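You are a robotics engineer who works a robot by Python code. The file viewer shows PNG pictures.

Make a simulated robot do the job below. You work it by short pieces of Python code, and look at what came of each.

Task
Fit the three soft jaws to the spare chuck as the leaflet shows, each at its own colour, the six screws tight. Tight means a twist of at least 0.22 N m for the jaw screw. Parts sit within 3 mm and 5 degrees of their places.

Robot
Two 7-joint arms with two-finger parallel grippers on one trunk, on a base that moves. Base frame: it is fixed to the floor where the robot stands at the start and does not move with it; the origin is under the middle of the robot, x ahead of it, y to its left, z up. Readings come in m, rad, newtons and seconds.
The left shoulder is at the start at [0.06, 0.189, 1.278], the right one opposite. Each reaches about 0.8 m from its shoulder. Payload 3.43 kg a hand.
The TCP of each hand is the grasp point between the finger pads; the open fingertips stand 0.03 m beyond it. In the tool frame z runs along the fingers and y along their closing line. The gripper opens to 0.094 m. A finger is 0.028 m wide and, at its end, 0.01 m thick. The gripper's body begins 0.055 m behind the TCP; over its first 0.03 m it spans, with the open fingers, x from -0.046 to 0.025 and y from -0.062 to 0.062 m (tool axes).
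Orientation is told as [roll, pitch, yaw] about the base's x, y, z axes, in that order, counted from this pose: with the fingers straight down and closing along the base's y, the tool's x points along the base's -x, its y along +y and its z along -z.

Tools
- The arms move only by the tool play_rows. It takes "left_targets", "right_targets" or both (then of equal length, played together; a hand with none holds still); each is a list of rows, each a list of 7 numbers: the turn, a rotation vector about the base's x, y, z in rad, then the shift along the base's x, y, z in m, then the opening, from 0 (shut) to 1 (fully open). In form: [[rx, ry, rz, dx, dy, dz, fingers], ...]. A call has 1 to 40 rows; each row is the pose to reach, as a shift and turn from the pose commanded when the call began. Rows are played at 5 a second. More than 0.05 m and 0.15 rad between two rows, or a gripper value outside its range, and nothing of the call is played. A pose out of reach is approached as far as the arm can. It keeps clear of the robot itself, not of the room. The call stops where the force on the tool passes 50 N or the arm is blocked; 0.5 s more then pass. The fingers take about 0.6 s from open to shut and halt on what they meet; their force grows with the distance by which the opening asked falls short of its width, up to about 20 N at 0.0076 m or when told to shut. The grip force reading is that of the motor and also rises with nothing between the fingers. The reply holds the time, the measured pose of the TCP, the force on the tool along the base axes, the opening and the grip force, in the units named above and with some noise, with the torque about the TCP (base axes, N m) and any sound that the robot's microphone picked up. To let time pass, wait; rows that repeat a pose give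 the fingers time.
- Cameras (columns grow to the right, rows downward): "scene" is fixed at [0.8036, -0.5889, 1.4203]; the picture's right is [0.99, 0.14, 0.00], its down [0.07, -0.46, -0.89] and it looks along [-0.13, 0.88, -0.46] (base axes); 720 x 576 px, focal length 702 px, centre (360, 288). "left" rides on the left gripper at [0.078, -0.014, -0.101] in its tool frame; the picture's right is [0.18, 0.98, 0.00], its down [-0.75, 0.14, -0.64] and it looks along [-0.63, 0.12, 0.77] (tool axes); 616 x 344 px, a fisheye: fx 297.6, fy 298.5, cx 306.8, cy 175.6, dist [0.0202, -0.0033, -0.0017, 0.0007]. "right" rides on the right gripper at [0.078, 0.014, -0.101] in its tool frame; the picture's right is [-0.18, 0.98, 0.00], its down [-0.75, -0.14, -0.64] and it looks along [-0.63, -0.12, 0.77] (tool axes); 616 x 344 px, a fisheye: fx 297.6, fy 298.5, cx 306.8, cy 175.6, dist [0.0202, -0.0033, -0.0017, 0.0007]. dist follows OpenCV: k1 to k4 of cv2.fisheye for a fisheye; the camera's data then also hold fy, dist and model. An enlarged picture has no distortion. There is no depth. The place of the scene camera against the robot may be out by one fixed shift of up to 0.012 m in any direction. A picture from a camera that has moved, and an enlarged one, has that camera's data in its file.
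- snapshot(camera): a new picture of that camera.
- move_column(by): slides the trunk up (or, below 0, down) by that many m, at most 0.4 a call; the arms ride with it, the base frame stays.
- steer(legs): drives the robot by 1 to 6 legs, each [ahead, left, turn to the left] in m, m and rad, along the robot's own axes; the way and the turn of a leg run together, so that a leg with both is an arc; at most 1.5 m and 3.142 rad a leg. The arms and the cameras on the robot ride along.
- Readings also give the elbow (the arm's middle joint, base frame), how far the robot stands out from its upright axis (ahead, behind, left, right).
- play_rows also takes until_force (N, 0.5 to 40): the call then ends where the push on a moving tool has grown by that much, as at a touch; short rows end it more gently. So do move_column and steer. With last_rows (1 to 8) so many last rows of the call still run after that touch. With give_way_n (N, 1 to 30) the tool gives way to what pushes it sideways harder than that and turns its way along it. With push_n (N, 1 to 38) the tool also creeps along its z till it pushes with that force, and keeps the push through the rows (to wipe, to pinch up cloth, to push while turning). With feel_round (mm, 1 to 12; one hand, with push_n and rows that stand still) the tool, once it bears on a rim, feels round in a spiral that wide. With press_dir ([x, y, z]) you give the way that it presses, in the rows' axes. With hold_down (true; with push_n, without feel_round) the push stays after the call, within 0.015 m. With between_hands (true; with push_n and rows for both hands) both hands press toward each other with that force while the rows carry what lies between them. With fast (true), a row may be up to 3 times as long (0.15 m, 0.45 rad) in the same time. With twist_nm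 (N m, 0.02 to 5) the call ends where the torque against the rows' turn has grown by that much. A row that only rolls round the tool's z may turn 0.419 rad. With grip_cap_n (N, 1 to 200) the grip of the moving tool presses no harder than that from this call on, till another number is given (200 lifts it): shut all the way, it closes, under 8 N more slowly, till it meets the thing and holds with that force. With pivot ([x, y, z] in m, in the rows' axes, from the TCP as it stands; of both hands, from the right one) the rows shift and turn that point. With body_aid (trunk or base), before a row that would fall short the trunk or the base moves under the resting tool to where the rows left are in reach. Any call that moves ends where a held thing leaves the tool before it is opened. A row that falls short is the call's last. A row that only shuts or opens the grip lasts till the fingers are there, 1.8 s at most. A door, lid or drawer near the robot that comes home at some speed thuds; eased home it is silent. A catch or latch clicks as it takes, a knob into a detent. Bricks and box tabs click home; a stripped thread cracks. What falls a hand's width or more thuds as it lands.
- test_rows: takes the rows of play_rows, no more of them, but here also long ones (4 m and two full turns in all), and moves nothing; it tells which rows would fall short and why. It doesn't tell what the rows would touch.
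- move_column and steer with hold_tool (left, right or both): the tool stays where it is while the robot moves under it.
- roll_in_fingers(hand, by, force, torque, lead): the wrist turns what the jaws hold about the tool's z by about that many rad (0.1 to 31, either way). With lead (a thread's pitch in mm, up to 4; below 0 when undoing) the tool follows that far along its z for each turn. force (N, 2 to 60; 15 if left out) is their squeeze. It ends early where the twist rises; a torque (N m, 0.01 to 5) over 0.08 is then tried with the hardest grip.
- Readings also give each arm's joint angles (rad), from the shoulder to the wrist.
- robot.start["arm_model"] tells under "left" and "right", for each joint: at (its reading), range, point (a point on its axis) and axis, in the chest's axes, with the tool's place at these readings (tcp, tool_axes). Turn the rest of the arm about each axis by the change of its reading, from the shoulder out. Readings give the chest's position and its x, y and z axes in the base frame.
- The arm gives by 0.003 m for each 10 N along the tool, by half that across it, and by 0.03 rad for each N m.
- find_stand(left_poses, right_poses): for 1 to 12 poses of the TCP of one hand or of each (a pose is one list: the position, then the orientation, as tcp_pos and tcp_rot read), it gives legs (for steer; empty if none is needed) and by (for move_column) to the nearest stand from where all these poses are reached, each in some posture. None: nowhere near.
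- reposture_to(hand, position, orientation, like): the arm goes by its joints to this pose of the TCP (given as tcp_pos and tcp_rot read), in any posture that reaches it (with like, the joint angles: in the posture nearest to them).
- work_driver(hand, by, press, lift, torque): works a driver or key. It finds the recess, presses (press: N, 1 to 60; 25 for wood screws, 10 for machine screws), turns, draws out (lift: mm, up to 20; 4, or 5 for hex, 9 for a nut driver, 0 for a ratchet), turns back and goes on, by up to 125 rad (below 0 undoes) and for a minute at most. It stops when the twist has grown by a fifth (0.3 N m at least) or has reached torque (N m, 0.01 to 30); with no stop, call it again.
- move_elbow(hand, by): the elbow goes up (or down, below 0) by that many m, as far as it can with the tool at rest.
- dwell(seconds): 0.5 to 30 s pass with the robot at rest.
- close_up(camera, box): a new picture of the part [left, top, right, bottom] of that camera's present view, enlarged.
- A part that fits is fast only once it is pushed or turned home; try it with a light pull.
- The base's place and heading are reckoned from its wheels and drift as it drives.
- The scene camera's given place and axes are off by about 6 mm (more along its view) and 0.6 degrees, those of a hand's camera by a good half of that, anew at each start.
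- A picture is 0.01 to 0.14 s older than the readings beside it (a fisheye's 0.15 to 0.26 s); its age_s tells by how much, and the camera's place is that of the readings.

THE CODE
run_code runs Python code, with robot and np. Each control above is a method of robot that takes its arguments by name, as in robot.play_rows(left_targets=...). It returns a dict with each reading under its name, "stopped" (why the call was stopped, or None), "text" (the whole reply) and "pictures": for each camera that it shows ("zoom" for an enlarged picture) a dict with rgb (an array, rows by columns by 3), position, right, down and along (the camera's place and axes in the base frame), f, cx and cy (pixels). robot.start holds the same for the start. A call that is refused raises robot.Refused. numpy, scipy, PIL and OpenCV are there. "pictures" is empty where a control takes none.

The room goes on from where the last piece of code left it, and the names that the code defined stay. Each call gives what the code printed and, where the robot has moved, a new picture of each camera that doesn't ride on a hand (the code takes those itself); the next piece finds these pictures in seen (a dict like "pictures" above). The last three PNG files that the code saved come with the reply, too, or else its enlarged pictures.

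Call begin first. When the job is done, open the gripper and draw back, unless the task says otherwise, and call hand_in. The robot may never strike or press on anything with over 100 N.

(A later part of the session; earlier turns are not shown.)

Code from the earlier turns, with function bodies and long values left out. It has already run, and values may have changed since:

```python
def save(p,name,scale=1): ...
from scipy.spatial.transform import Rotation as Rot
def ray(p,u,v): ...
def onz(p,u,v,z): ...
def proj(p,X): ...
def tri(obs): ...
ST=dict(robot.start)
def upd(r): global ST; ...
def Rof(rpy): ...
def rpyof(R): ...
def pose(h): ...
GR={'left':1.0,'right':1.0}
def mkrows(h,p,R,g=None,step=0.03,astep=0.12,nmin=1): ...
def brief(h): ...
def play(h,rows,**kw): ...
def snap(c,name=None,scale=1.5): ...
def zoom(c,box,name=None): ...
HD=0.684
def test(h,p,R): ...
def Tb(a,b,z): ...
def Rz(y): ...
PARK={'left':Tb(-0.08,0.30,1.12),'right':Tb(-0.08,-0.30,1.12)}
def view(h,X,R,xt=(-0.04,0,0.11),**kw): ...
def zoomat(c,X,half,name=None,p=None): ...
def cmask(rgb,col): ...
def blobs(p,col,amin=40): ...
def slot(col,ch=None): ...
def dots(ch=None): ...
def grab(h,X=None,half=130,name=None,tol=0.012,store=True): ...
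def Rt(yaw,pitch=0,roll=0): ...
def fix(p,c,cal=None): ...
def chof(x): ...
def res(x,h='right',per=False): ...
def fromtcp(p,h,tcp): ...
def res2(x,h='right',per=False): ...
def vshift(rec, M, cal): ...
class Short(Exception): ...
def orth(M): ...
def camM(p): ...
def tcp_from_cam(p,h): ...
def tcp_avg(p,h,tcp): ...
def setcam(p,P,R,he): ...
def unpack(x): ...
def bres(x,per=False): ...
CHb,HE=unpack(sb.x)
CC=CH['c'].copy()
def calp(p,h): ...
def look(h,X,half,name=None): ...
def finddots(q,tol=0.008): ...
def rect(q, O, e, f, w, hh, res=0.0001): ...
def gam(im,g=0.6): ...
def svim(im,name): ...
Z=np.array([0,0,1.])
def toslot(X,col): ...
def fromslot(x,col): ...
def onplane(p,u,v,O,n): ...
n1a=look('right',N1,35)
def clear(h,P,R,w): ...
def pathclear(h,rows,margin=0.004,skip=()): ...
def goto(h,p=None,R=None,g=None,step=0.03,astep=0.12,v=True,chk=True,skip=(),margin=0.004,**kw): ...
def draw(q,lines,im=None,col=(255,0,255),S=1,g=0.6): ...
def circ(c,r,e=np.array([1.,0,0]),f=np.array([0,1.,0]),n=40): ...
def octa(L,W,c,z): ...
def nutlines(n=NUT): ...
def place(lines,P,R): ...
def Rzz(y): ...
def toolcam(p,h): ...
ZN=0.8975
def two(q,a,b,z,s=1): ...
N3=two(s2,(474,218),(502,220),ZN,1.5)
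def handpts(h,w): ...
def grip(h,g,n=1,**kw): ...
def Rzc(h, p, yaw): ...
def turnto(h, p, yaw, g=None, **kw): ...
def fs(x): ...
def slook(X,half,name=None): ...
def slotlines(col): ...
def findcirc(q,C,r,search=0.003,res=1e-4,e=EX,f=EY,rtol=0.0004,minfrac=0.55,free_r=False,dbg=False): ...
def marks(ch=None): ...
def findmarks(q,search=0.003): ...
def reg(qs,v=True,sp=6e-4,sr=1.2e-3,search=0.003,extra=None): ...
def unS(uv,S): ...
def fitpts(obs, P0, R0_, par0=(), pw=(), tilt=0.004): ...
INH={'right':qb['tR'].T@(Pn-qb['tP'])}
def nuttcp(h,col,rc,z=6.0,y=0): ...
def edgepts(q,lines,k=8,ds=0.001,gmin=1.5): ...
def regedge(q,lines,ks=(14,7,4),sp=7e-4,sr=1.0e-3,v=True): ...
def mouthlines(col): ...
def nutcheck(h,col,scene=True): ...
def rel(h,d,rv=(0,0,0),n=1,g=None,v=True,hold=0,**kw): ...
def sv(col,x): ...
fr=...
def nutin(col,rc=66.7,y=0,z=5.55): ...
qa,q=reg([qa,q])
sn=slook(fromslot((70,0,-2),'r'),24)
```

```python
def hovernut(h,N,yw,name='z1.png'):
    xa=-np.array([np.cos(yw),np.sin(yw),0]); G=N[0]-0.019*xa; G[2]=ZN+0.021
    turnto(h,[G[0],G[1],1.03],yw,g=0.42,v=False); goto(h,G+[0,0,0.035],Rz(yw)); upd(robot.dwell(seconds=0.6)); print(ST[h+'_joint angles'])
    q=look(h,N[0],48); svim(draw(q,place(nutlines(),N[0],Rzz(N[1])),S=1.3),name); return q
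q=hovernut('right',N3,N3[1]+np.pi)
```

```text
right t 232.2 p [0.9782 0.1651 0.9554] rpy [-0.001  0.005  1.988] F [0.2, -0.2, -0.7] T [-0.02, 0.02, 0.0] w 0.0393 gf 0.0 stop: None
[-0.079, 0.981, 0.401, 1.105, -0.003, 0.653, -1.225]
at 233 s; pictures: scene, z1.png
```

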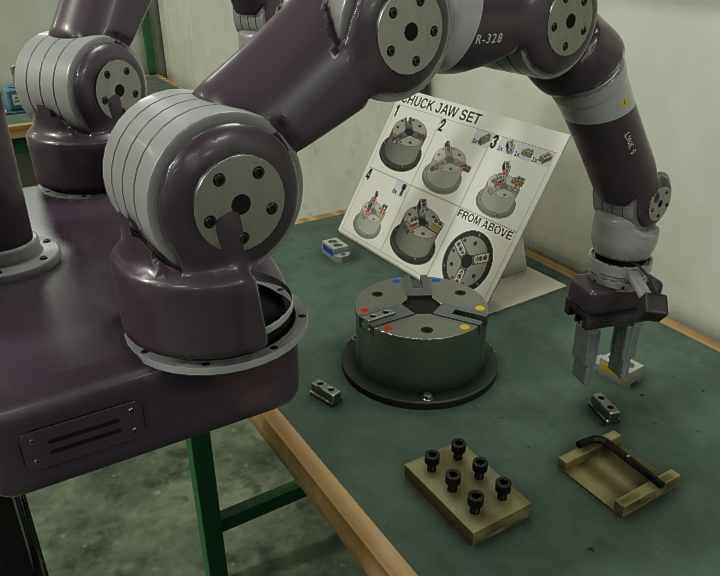

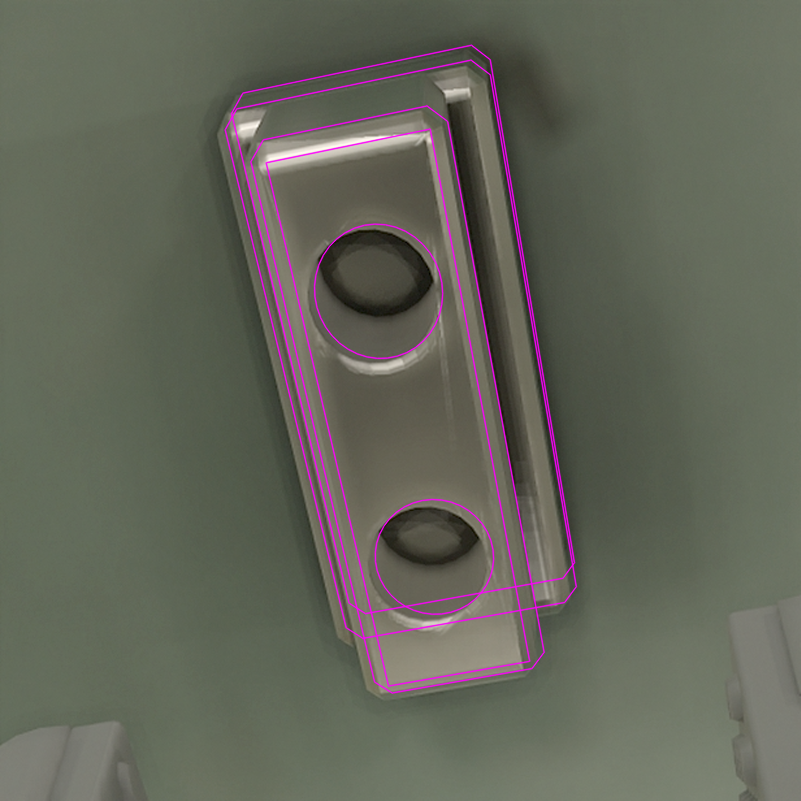

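```python
def picknut(h,N,yw):
    xa=-np.array([np.cos(yw),np.sin(yw),0]); G=N[0]-0.019*xa; G[2]=ZN+0.0215
    goto(h,G,Rz(yw),step=0.005,until_force=6,margin=0.002)
    if ST['stopped']: raise Short(ST['text'])
    grip(h,0.0,3)
    rel(h,[0,0,0.03],n=5); rel(h,[0,0,0.09],n=3)
def shownut(h,col,yaw=None,r=0.03):
    e,f,t=slot(col)
    turnto(h,CC+r*e+[0,0,0.07],t if yaw is None else yaw); upd(robot.dwell(seconds=0.6))
    P,R=pose(h); Xn=P+R@np.array([0.02,0,0.0195])
    qa=look(h,CC+0.04*e,172); qb=look(h,Xn,58); qr=calp(snap(h),h)
    qa,qb,qr=reg([qa,qb,qr]); sn=slook(Xn-[0,0,0.008],28)
    Pn=qb['tP']+qb['tR']@np.array([0.0201,0,0.0195]); Rn=qb['tR']@np.diag([1.,-1,-1])
    svim(draw(qb,place(nutlines(),Pn,Rn),S=1.5),'z2.png'); svim(draw(sn,place(nutlines(),Pn,Rn),S=1.5),'z3.png')
    return qb,sn,Pn,Rn
N3=two(q,(372,295),(430,561),ZN,1.3); print(N3)
picknut('right',N3,N3[1]+np.pi)
qb,sn,Pn,Rn=shownut('right','y')
```

```text
(array([0.9863, 0.1464, 0.8975]), np.float64(-1.1474057018479702), np.float64(0.020113154642487925))
right t 234.8 p [0.9792 0.1623 0.9168] rpy [-0.002 -0.006  1.997] F [0.0, 0.0, 0.0] T [-0.01, 0.01, -0.02] w 0.0393 gf 0.0 stop: None
right t 235.7 p [0.9788 0.1622 0.9182] rpy [-0.002 -0.004  1.997] F [-0.2, 1.0, 2.8] T [0.0, -0.01, -0.03] w 0.0137 gf 20.1 stop: None
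right t 237.1 p [0.9795 0.1619 0.9473] rpy [ 0.    -0.006  1.997] F [-0.5, -0.6, -1.2] T [0.03, 0.05, -0.03] w 0.0137 gf 20.1 stop: None
right t 238.2 p [0.9794 0.1627 1.0366] rpy [ 0.    -0.004  1.997] F [-0.1, 0.1, -0.6] T [0.01, 0.0, 0.0] w 0.0137 gf 19.8 stop: None
right t 242.7 p [0.7766 0.2216 1.0421] rpy [-0.004  0.    -0.352] F [0.4, 0.3, -0.9] T [-0.01, -0.03, -0.02] w 0.0137 gf 20.5 stop: None
reg [4, 0, 2] [ 0.46  0.82  0.97 -0.45  0.34  0.53] res 2.4
at 243 s; pictures: scene, z2.png, z3.png
```

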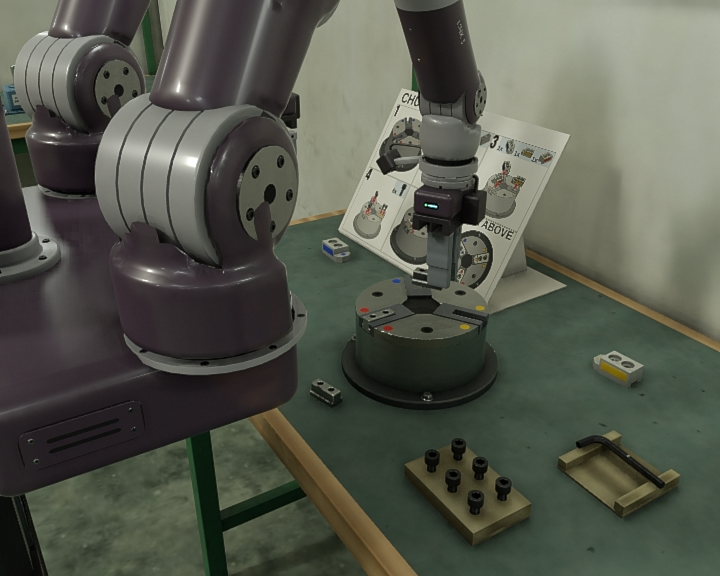

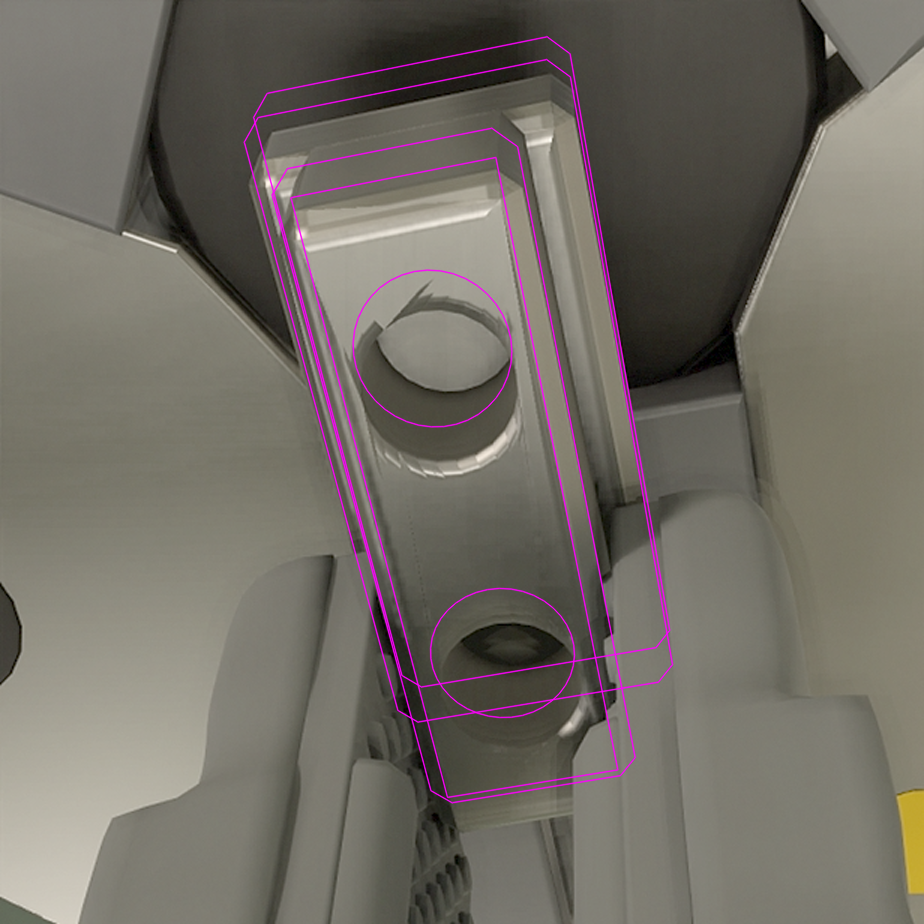

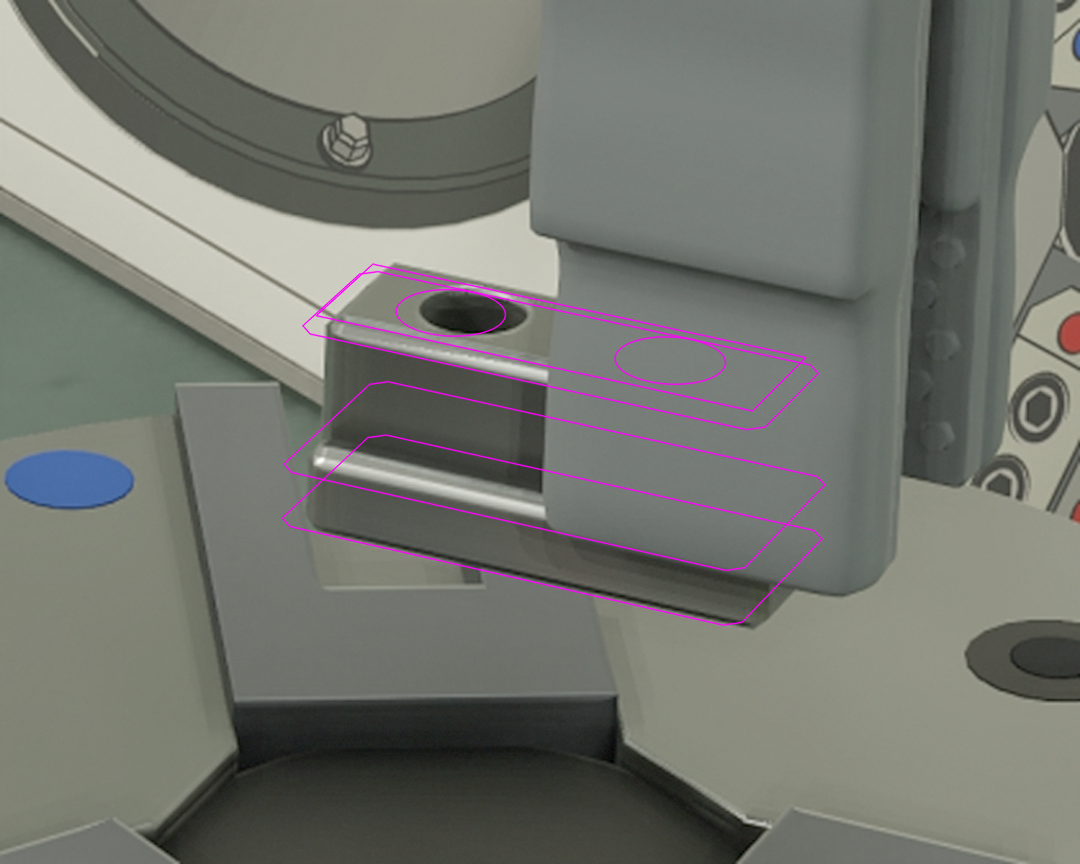

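```python
qa=look('right',CC+0.04*slot('y')[0],172); qb=setcam(qb,qa['tP'],qa['tR'],HE['right']); qa,qb=reg([qa,qb])
ob=[(qb,unS((440,387),1.5),(10,0,0)),(qb,unS((511,685),1.5),(-10,0,0)),
    (qb,unS((296,210),1.5),(21,5.8,-1.2)),(qb,unS((499,170),1.5),(21,-5.8,-1.2)),
    (qb,unS((272,132),1.5),(21,8.8,-17.9)),(qb,unS((550,76),1.5),(21,-8.8,-17.9)),
    (sn,unS((474,313),1.5),(10,0,0)),(sn,unS((396,263),1.5),(19.8,-5.8,0)),(sn,unS((753,624),1.5),(-19.8,10,-17.9)),(sn,unS((318,526),1.5),(19.8,10,-17.9))]
Pn,Rn,par,rs=fitpts(ob,Pn,Rn,tilt=0.01); print(np.round(rs,2))
INH['right']=qb['tR'].T@(Pn-qb['tP']); print(INH,Rot.from_matrix(qb['tR'].T@Rn@np.diag([1.,-1,-1])).as_rotvec())
def mouthlines(col):
    T=1.75; Ls=[]
    for s in (1,-1): Ls.append([(87.8,s*16,T),(87.8,s*8.4,T)]); Ls.append([(60,s*17,T),(86,s*17,T)])
    return [np.array([fromslot(x,col) for x in L]) for L in Ls]
def nutcheck(h,col,scene=True):
    qa=look(h,fromslot((85,0,2),col),100); q=look(h,fromslot((92,0,2),col),62)
    qa,q=reg([qa,q])
    if len(findmarks(qa))<2: q=regedge(q,mouthlines(col),ks=(12,6,3))
    Pn=q['tP']+q['tR']@INH[h]; Rn=q['tR']@np.diag([1.,-1,-1]); fr=Pn+Rn@np.array([0.021,0,0])
    print('nut front in slot frame',np.round(toslot(fr,col),2),'centre',np.round(toslot(Pn,col),2),'rpy',Rot.from_matrix(Rzz(slot(col)[2]+np.pi).T@Rn).as_euler('xyz'))
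    Ls=place(nutlines(),Pn,Rn)
    svim(draw(q,Ls,draw(q,slotlines(col),S=1.3,col=(0,255,255)),S=1.3),'z1.png')
    if scene:
        sn=slook(fromslot((92,0,-4),col),24); svim(draw(sn,Ls,draw(sn,slotlines(col),S=1.3,col=(0,255,255)),S=1.3),'z2.png')
    return toslot(fr,col)
def tomouth(h,col):
    p,R=nuttcp(h,col,87.8+12+21,45); goto(h,p,R,v=False)
    p,R=nuttcp(h,col,87.8+12+21); goto(h,p,R,step=0.008,v=False)
    p,R=nuttcp(h,col,87.8+4.5+21); goto(h,p,R,step=0.003); upd(robot.dwell(seconds=0.6))
    return nutcheck(h,col)
fr=tomouth('right','y')
```

```text
reg [4, 0] [ 0.34  0.72  0.92  0.14 -0.19  0.75] res 0.22
[ 0.08  0.14  0.17  0.13 -0.01  0.15 -0.06  0.02  0.21  0.21  0.15 -0.01 -0.05  0.02 -0.19  0.18 -0.26 -0.1  -0.42  0.1 ]
{'right': array([0.0179, 0.0002, 0.019 ])} [-0.0002 -0.0019 -0.0122]
right t 247.3 p [0.8758 0.1869 0.9974] rpy [ 0.     0.    -0.352] F [0.6, -0.1, -0.9] T [-0.03, 0.0, -0.02] w 0.0137 gf 20.0 stop: None
reg [2, 0] [-0.51 -0.14  0.91 -0.1   0.32  1.04] res 0.23
nut front in slot frame [92.85 -0.7   6.15] centre [113.85  -0.63   6.15] rpy [-0.0011 -0.      0.0032]
at 248 s; pictures: scene, z1.png, z2.png
```

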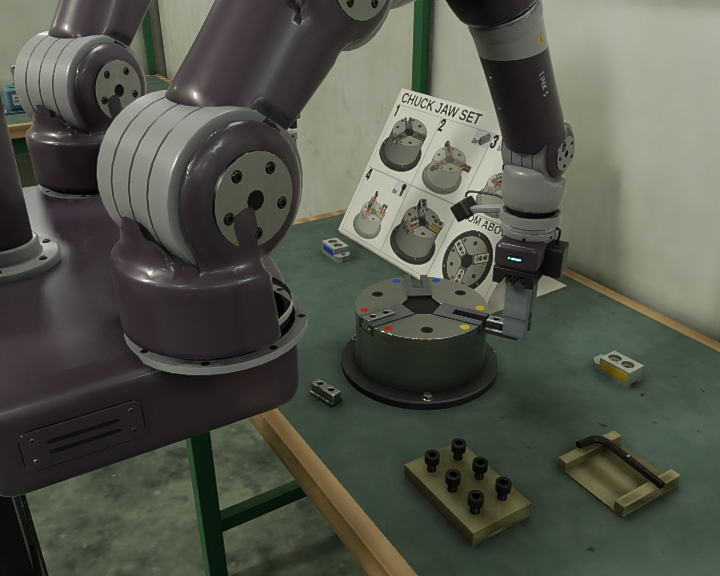

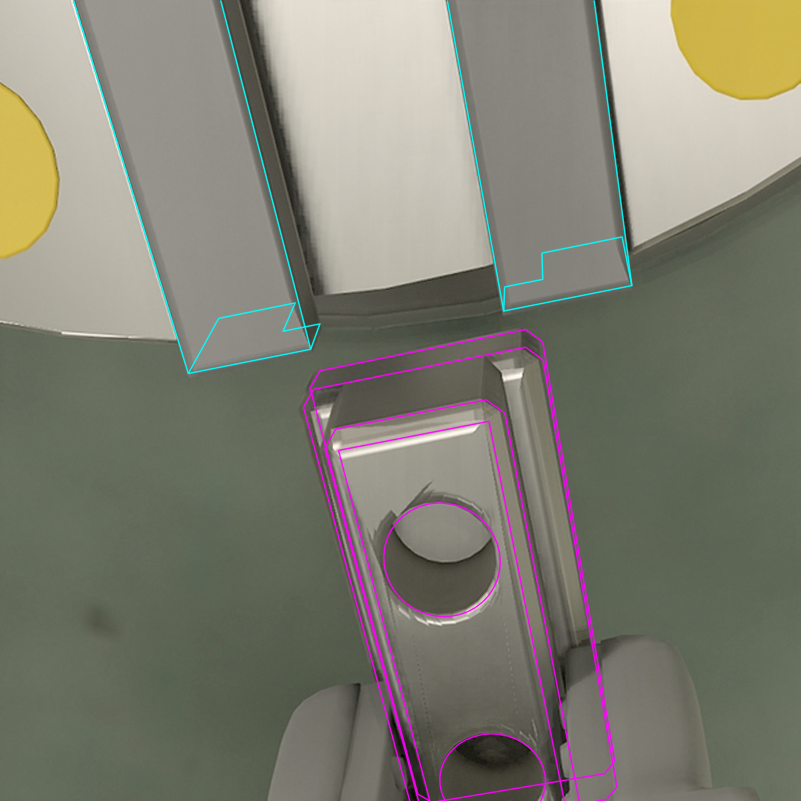

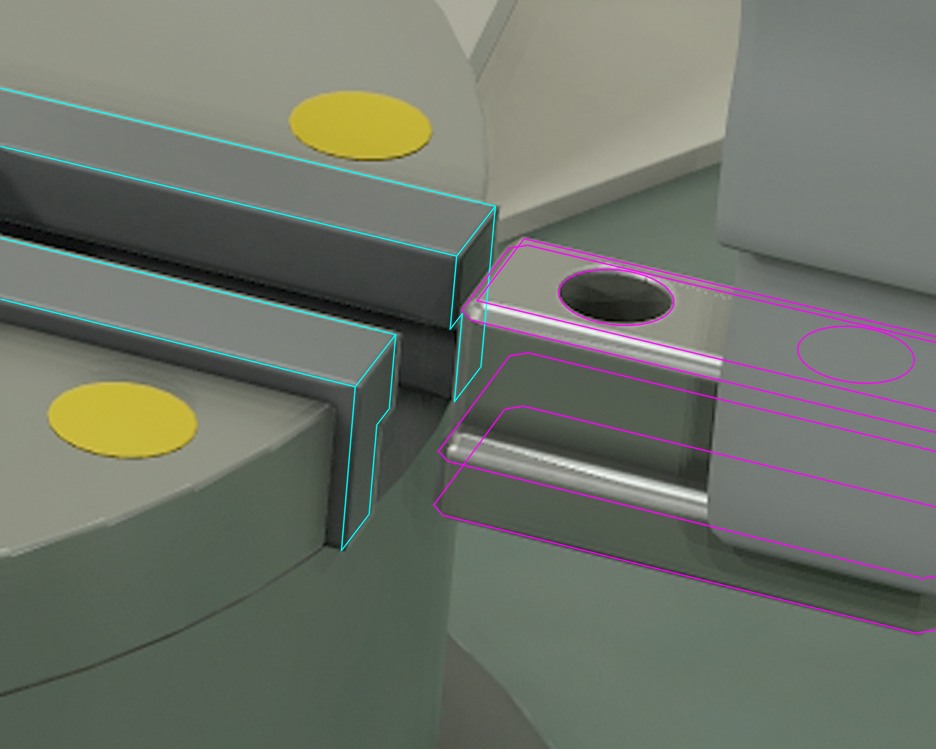

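```python
rel('right',sv('y',(-3,0.7,-0.1)),n=2); upd(robot.dwell(seconds=0.5))
fr=nutcheck('right','y',False)
if abs(fr[1])<0.9 and abs(fr[2]-6)<0.8:
    rel('right',sv('y',(-8,-fr[1]*0.7,(6-fr[2])*0.7)),n=8,until_force=7); st=ST['stopped']; upd(robot.dwell(seconds=0.8)); brief('right')
    fr=nutcheck('right','y',False)
    if not st:
        rel('right',sv('y',(64.3-fr[0],-fr[1]*0.5,(6-fr[2])*0.5)),n=12,until_force=9); upd(robot.dwell(seconds=0.8)); brief('right')
        fr=nutcheck('right','y')
```

```text
right t 248.5 p [0.873  0.1878 0.9964] rpy [ 0.     0.    -0.352] F [0.0, 0.5, -0.6] T [-0.03, -0.03, -0.02] w 0.0137 gf 19.7 stop: None
reg [2, 0] [-0.3  -0.03  0.64 -0.11  0.22  0.92] res 0.21
nut front in slot frame [89.69 -0.11  5.93] centre [110.69  -0.04   5.92] rpy [-0.0008 -0.0002  0.0034]
right t 251.0 p [0.8661 0.1903 0.997 ] rpy [ 0.     0.    -0.352] F [0.3, -0.4, -3.6] T [-0.03, -0.15, 0.0] w 0.0137 gf 19.8 stop: None
right t 251.8 p [0.866  0.1904 0.997 ] rpy [ 0.    -0.002 -0.352] F [0.7, -0.9, -3.4] T [-0.03, -0.09, -0.01] w 0.0137 gf 19.7 stop: None
reg [2, 0] [-0.01 -0.04  0.89 -0.08  0.22  0.45] res 0.16
nut front in slot frame [82.89  0.5   5.79] centre [103.89   0.57   5.82] rpy [0.0006 0.0016 0.0035]
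right t 254.6 p [0.8489 0.198  0.9968] rpy [ 0.    -0.002 -0.352] F [1.4, -1.1, -4.8] T [-0.07, -0.12, 0.01] w 0.0137 gf 20.2 stop: None
right t 255.4 p [0.8489 0.1981 0.9968] rpy [ 0.    -0.002 -0.352] F [0.3, -1.2, -4.0] T [-0.05, -0.06, -0.03] w 0.0137 gf 19.7 stop: None
reg [2, 1] [-0.5  -0.17  0.41 -0.12  0.14  0.28] res 0.52
nut front in slot frame [63.61  0.32  5.76] centre [84.61  0.37  5.81] rpy [0.0006 0.0023 0.0023]
at 255 s; pictures: scene, z1.png, z2.png
```

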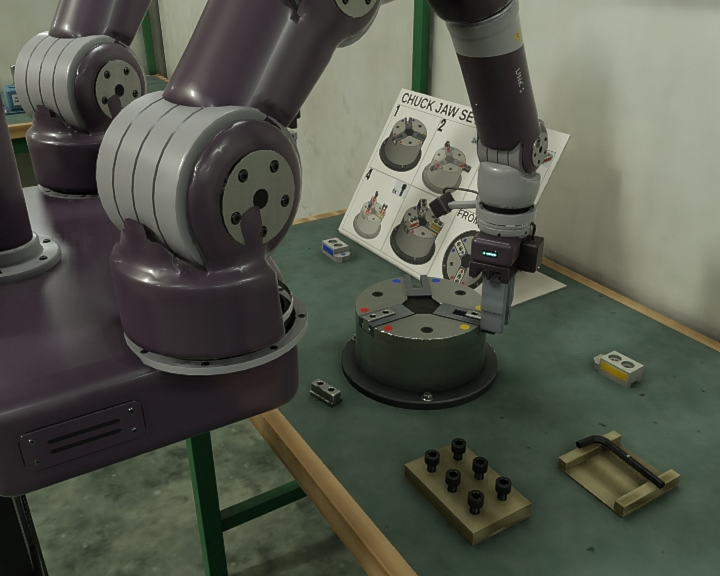

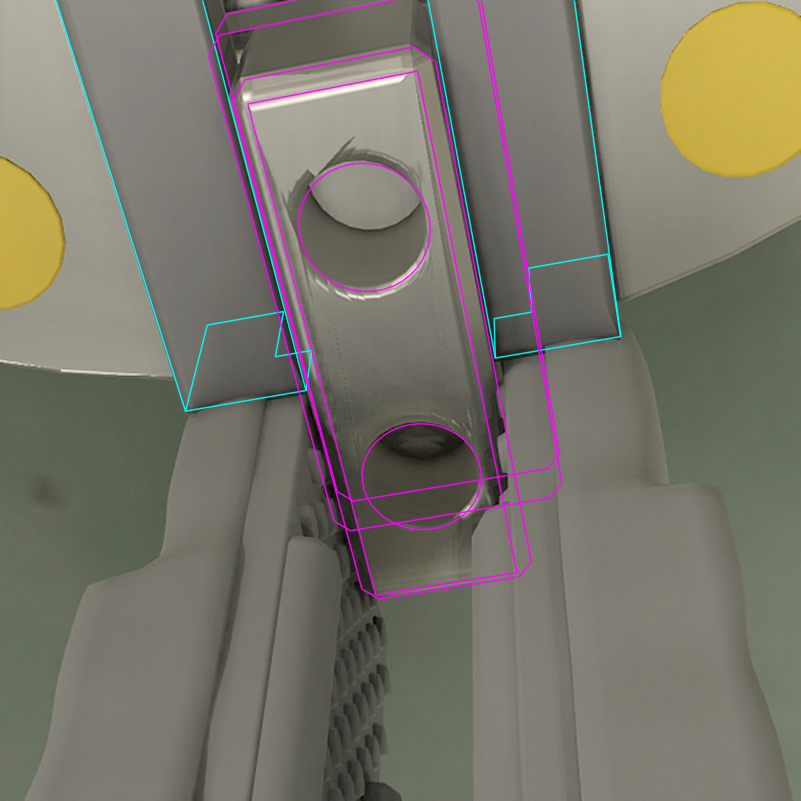

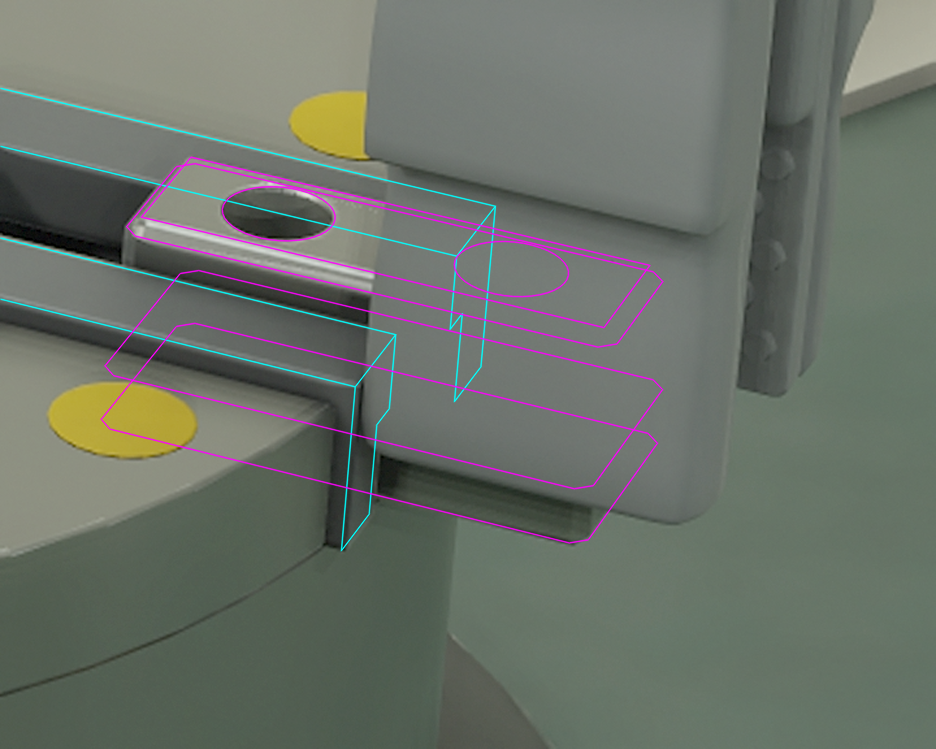

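```python
def pushhome(h,col):
    grip(h,0.26,2)
    rel(h,sv(col,(24,0,0.8)),n=4); grip(h,0.02,2)
    r0=toslot(pose(h)[0],col)[0]
    rel(h,sv(col,(98.3-r0,0,0)),n=20,until_force=5); upd(robot.dwell(seconds=0.8)); brief(h); print(toslot(pose(h)[0],col))
    rel(h,sv(col,(8,0,0)),n=2,v=False); rel(h,sv(col,(-12,0,40)),n=3,v=False); upd(robot.dwell(seconds=0.5))
    qa=look(h,fromslot((60,0,2),col),130);q=look(h,fromslot((66,0,2),col),60); qa,q=reg([qa,q])
    svim(draw(q,nutin(col),draw(q,slotlines(col),S=1.3,col=(0,255,255)),S=1.3),'z1.png')
    sn=slook(fromslot((70,0,-2),col),24); svim(draw(sn,nutin(col),S=1.3),'z2.png')
rel('right',sv('y',(0.5,0,-0.8)))
pushhome('right','y')
```

```text
right t 255.8 p [0.8489 0.1981 0.9968] rpy [ 0.001  0.    -0.35 ] F [-1.7, -2.2, -0.5] T [-0.02, 0.05, 0.03] w 0.0137 gf 20.2 stop: None
right t 256.6 p [0.8494 0.1985 0.997 ] rpy [-0.001  0.    -0.35 ] F [0.6, -0.2, -0.6] T [-0.07, -0.01, 0.0] w 0.0245 gf 0.0 stop: None
right t 257.8 p [0.8703 0.1889 0.9977] rpy [-0.001  0.001 -0.35 ] F [0.2, 0.9, -0.1] T [-0.01, -0.04, 0.03] w 0.0245 gf 0.1 stop: None
right t 258.7 p [0.8707 0.1893 0.9978] rpy [-0.001  0.    -0.35 ] F [-0.1, 0.5, 0.0] T [-0.01, 0.02, -0.01] w 0.0014 gf 0.1 stop: None
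right t 263.3 p [0.8466 0.1983 0.9976] rpy [-0.001  0.    -0.35 ] F [1.8, -0.5, -0.1] T [-0.04, -0.04, 0.0] w 0.0014 gf 0.1 stop: stopped in row 20 (right hand): the force on the tool changed by as much as was asked; the commanded pose now lies on the row's line, as far along as the tool got
right t 264.1 p [0.8466 0.1983 0.9976] rpy [-0.001  0.    -0.35 ] F [1.1, -0.7, -0.4] T [-0.04, -0.04, 0.02] w 0.0014 gf 0.1 stop: None
[100.7644   1.4153  25.0943]
reg [3, 2] [ 0.16 -0.18  0.73 -0.31  0.18  0.04] res 0.66
at 266 s; pictures: scene, z1.png, z2.png
```

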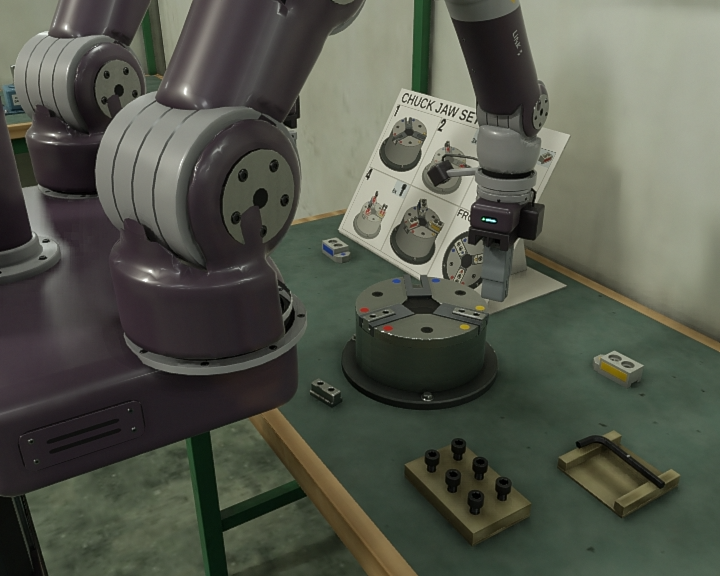

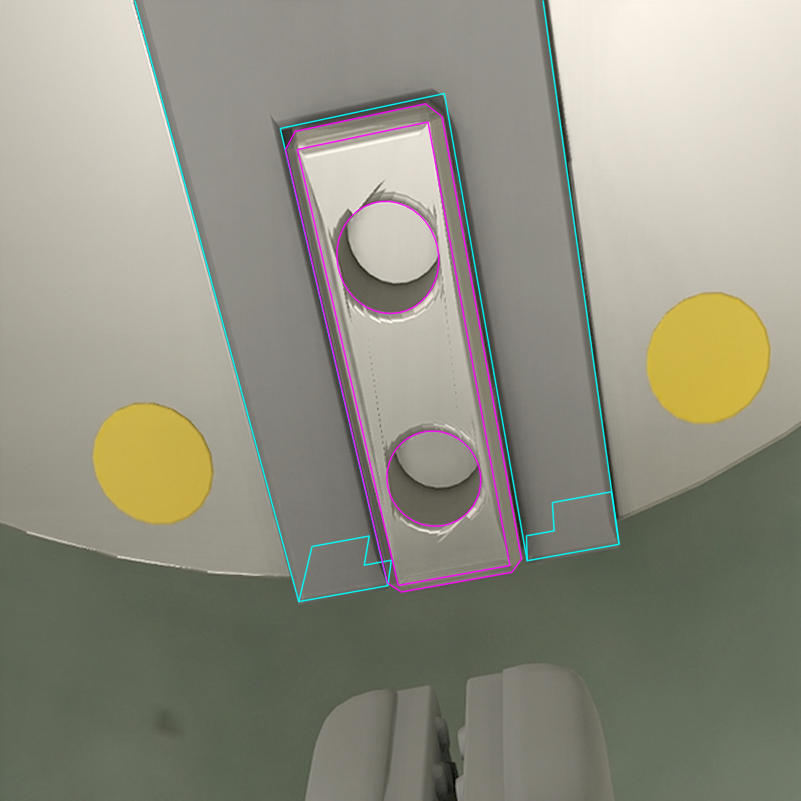

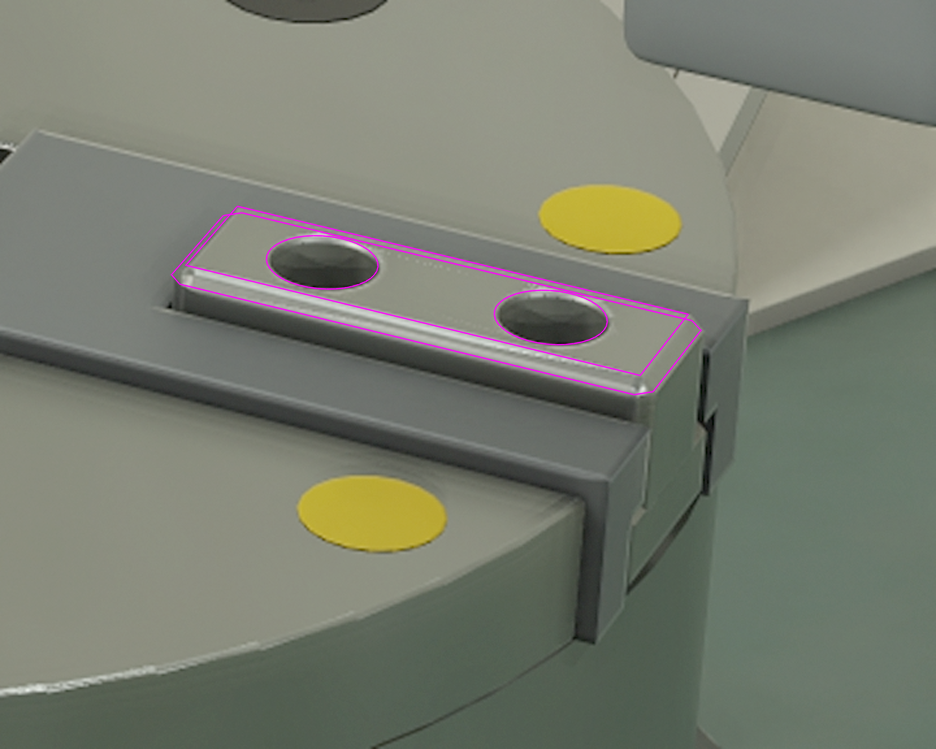

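```python
goto('right',pose('right')[0]+[0,0,0.04],v=False); turnto('right',PARK['right'],HD,g=1.0)
N1=two(n1a,(286,226),(320,427),ZN); print(N1)
for yw in (N1[1],N1[1]+np.pi):
    xa=-np.array([np.cos(yw),np.sin(yw),0]); G=N1[0]-0.019*xa; G[2]=ZN+0.0215
    print(yw,G,clear('left',G,Rz(yw),0.036),test('left',G,Rz(yw)))
p=fromslot((140,0,26),'b'); print(clear('left',p,Rz(slot('b')[2]),0.025),test('left',p,Rz(slot('b')[2])))
```

```text
right t 269.7 p [ 0.8868 -0.0476  1.1231] rpy [0.001 0.    0.679] F [0.0, -0.3, 0.0] T [-0.02, -0.01, 0.0] w 0.0934 gf 0.1 stop: None
(array([0.6385, 0.1333, 0.8975]), np.float64(-0.6182688292103203), np.float64(0.020381338741768017))
-0.6182688292103203 [0.654  0.1223 0.919 ] {'table': np.float64(0.0119999999999999), 'chuck': np.float64(0.004943004454607186), 'flange': np.float64(0.0058935770607226184), 'leaf': np.float64(0.28257869643528344)} every row is in reach
2.5233238243794727 [0.623  0.1443 0.919 ] {'table': np.float64(0.0119999999999999), 'chuck': np.float64(0.007974179270579322), 'flange': np.float64(0.01248539738514344), 'leaf': np.float64(0.28360436327530925)} every row is in reach
{'table': np.float64(0.09150569034740896), 'chuck': np.float64(0.03861852155194362), 'flange': np.float64(0.07494523124131254), 'leaf': np.float64(0.09813969691744431)} every row is in reach
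at 270 s; pictures: scene
```

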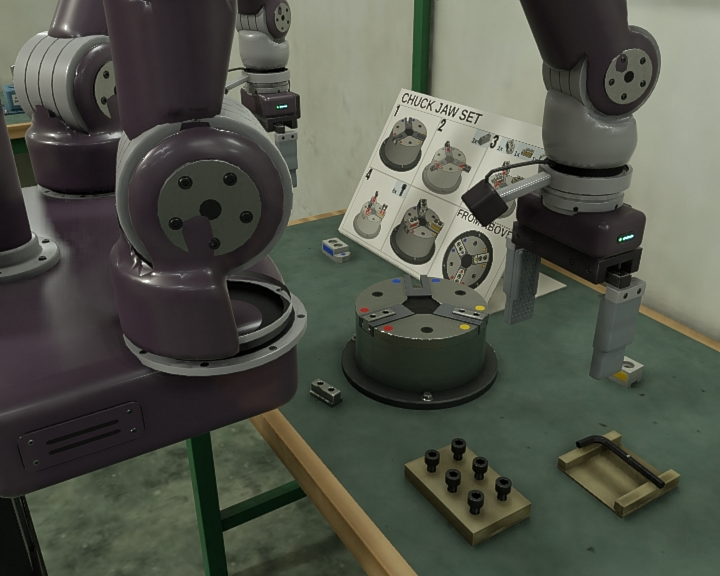

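```python
turnto('left',[0.63,0.25,1.06],1.6,g=0.42)
q=hovernut('left',N1,N1[1]+np.pi)
```

```text
left t 271.8 p [0.6299 0.2497 1.0613] rpy [ 0.003 -0.007  1.603] F [0.7, 0.0, 0.6] T [0.02, -0.01, 0.01] w 0.0402 gf 0.1 stop: None
left t 276.0 p [0.624  0.1436 0.9554] rpy [-0.005  0.001  2.523] F [0.5, 0.6, 0.7] T [-0.01, 0.04, 0.03] w 0.0402 gf 0.1 stop: None
[-0.588, 0.644, 0.408, 2.269, 0.01, -0.185, 2.419]
at 277 s; pictures: scene, z1.png
```

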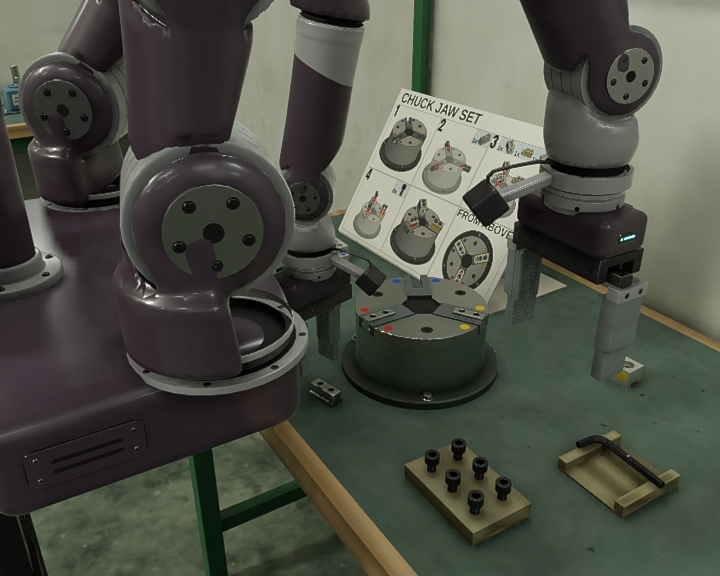

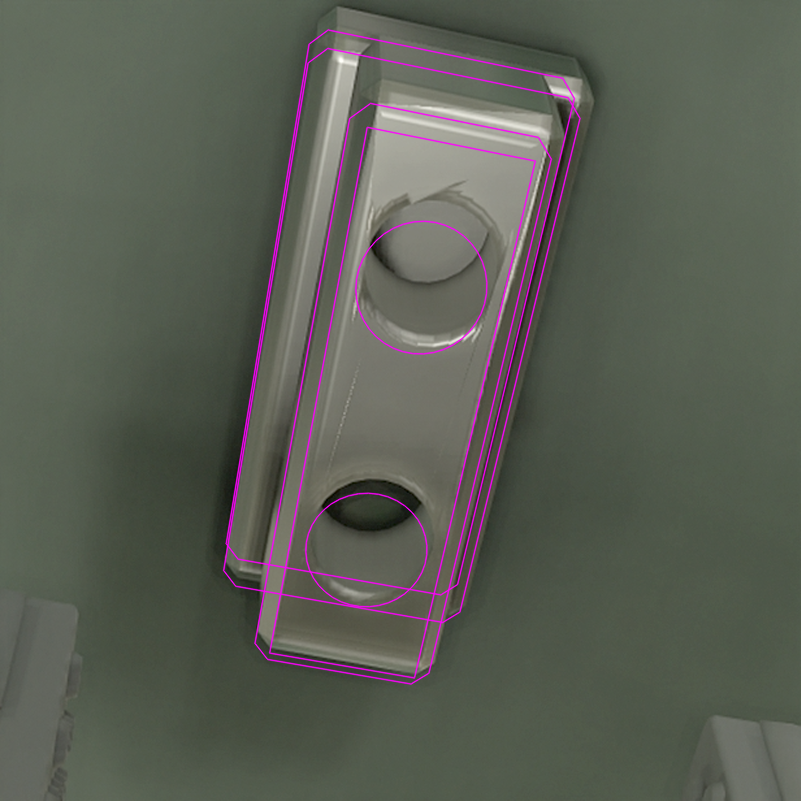

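```python
N1=two(q,(431,268),(372,538),ZN,1.3); print(N1,ST['chest position'])
picknut('left',N1,N1[1]+np.pi)
def shownut(h,col,yaw=None,r=0.03):
    e,f,t=slot(col)
    turnto(h,CC+r*e+[0,0,0.07],t if yaw is None else yaw); upd(robot.dwell(seconds=0.6))
    P,R=pose(h); Xn=P+R@np.array([0.02,0,0.0195])
    qa=look(h,CC+0.04*e,172); qb=look(h,Xn,58)
    qa,qb=reg([qa,qb]); sn=slook(Xn-[0,0,0.008],28)
    Pn=qb['tP']+qb['tR']@np.array([0.0195,0,0.0195]); Rn=qb['tR']@np.diag([1.,-1,-1])
    svim(draw(qb,place(nutlines(),Pn,Rn),S=1.5),'z2.png'); svim(draw(sn,place(nutlines(),Pn,Rn),S=1.5),'z3.png')
    return qb,sn,Pn,Rn
qb,sn,Pn,Rn=shownut('left','b',yaw=2.5)
```

```text
(array([0.6393, 0.1323, 0.8975]), np.float64(-0.625278529204266), np.float64(0.02042994015086347)) [0.4603, -0.0632, 1.257]
left t 278.9 p [0.6218 0.1448 0.9177] rpy [0.006 0.002 2.513] F [-0.7, 0.1, -0.1] T [0.0, -0.01, 0.0] w 0.0402 gf 0.1 stop: None
left t 279.8 p [0.6222 0.1448 0.9182] rpy [0.006 0.002 2.513] F [0.7, -0.5, 0.3] T [0.0, -0.07, 0.02] w 0.0135 gf 20.2 stop: None
left t 281.2 p [0.6213 0.1446 0.9471] rpy [0.006 0.    2.513] F [0.0, 0.2, -0.8] T [0.02, 0.0, -0.01] w 0.0135 gf 20.3 stop: None
left t 282.3 p [0.6208 0.1436 1.0296] rpy [0.002 0.002 2.513] F [-0.1, 0.0, 0.0] T [0.01, 0.01, 0.01] w 0.0135 gf 20.5 stop: None
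left t 284.2 p [0.7468 0.2607 1.0424] rpy [-0.003  0.002  2.507] F [0.8, 0.3, -0.3] T [0.03, 0.02, -0.01] w 0.0135 gf 20.0 stop: None
reg [5, 0] [-0.03  0.6   0.27 -0.27  0.55 -0.74] res 0.37
at 285 s; pictures: scene, z2.png, z3.png
```

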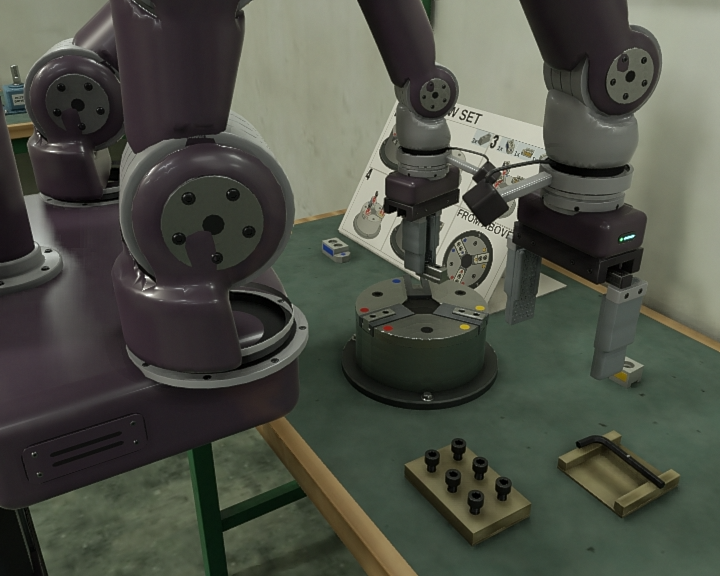

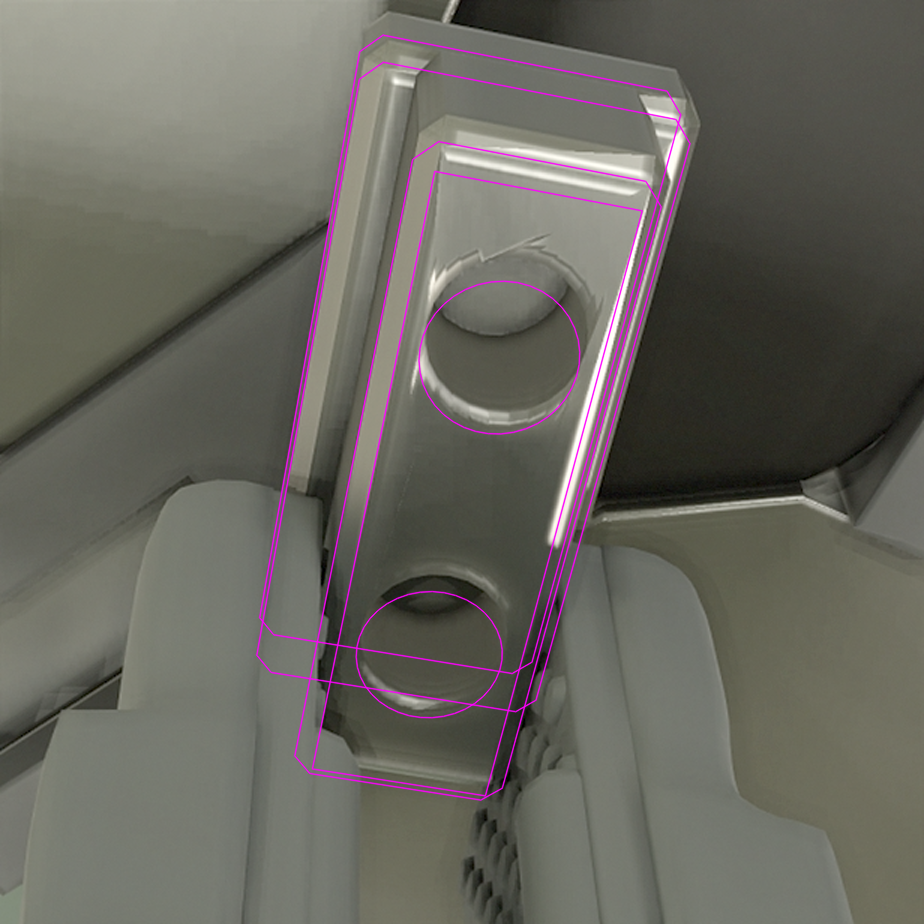

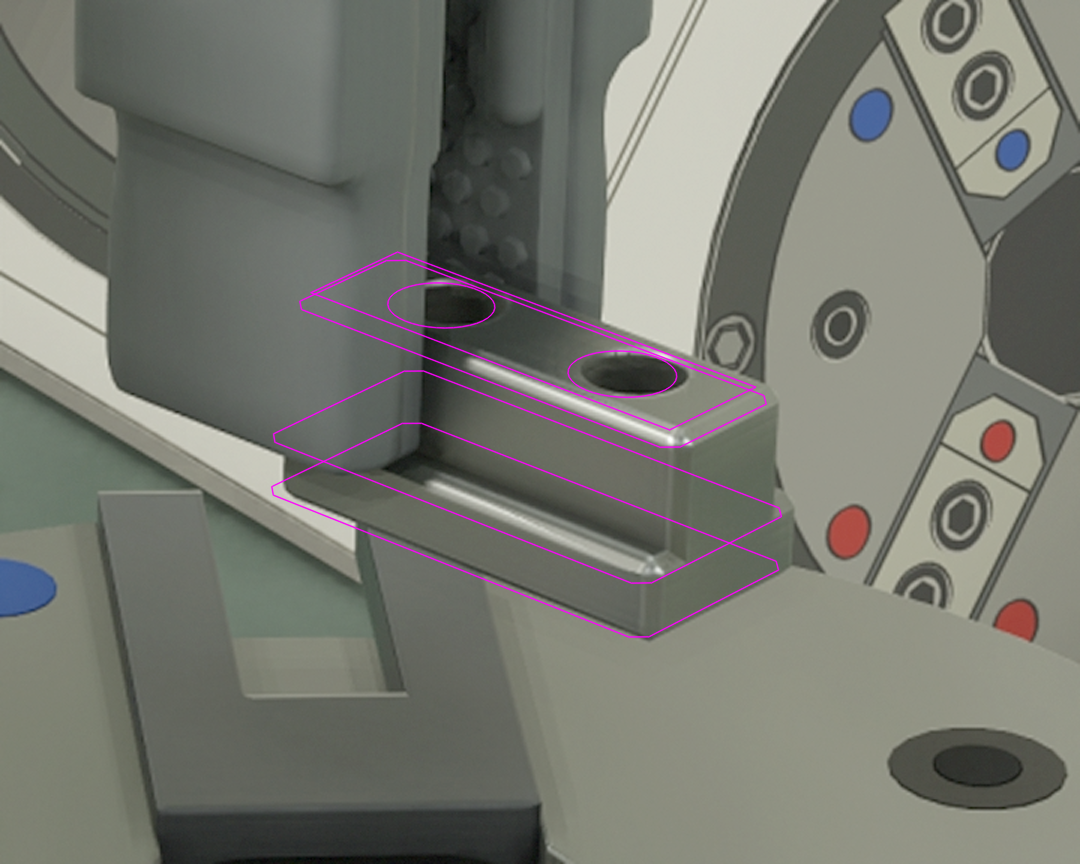

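```python
ob=[(qb,unS((507,334),1.5),(10,0,0)),(qb,unS((433,637),1.5),(-10,0,0)),
    (qb,unS((446,116),1.5),(21,5.8,-1.2)),(qb,unS((655,156),1.5),(21,-5.8,-1.2)),
    (qb,unS((390,13),1.5),(21,8.8,-17.9)),(qb,unS((678,69),1.5),(21,-8.8,-17.9)),
    (sn,unS((635,374),1.5),(10,0,0)),(sn,unS((766,386),1.5),(19.8,5.8,0)),(sn,unS((660,633),1.5),(21,-8.8,-17.9)),(sn,unS((285,487),1.5),(-19.8,-10,-17.9))]
Pn,Rn,par,rs=fitpts(ob,Pn,Rn,tilt=0.01); print(np.round(rs,2))
INH['left']=qb['tR'].T@(Pn-qb['tP']); print(INH,Rot.from_matrix(qb['tR'].T@Rn@np.diag([1.,-1,-1])).as_rotvec())
INH['left'][2]-=0.0002
fr=tomouth('left','b')
```

```text
[-0.02  0.21  0.05  0.22  0.05 -0.06  0.07  0.04  0.03 -0.03 -0.06  0.15  0.11 -0.12  0.33  0.08  0.03  0.17  0.03  0.17]
{'right': array([0.0179, 0.0002, 0.019 ]), 'left': array([0.0211, 0.    , 0.0188])} [-0.0043 -0.0081  0.0045]
left t 289.7 p [0.7278 0.3648 0.9958] rpy [ 0.002 -0.001  1.741] F [0.4, 0.4, -0.4] T [0.03, 0.01, -0.01] w 0.0135 gf 20.2 stop: None
reg [2, 0] [-0.09  0.51 -0.08  0.11 -0.21  1.57] res 0.32
nut front in slot frame [93.09  0.53  6.05] centre [114.09   0.62   6.03] rpy [-0.0015 -0.001   0.0039]
at 290 s; pictures: scene, z1.png, z2.png
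```

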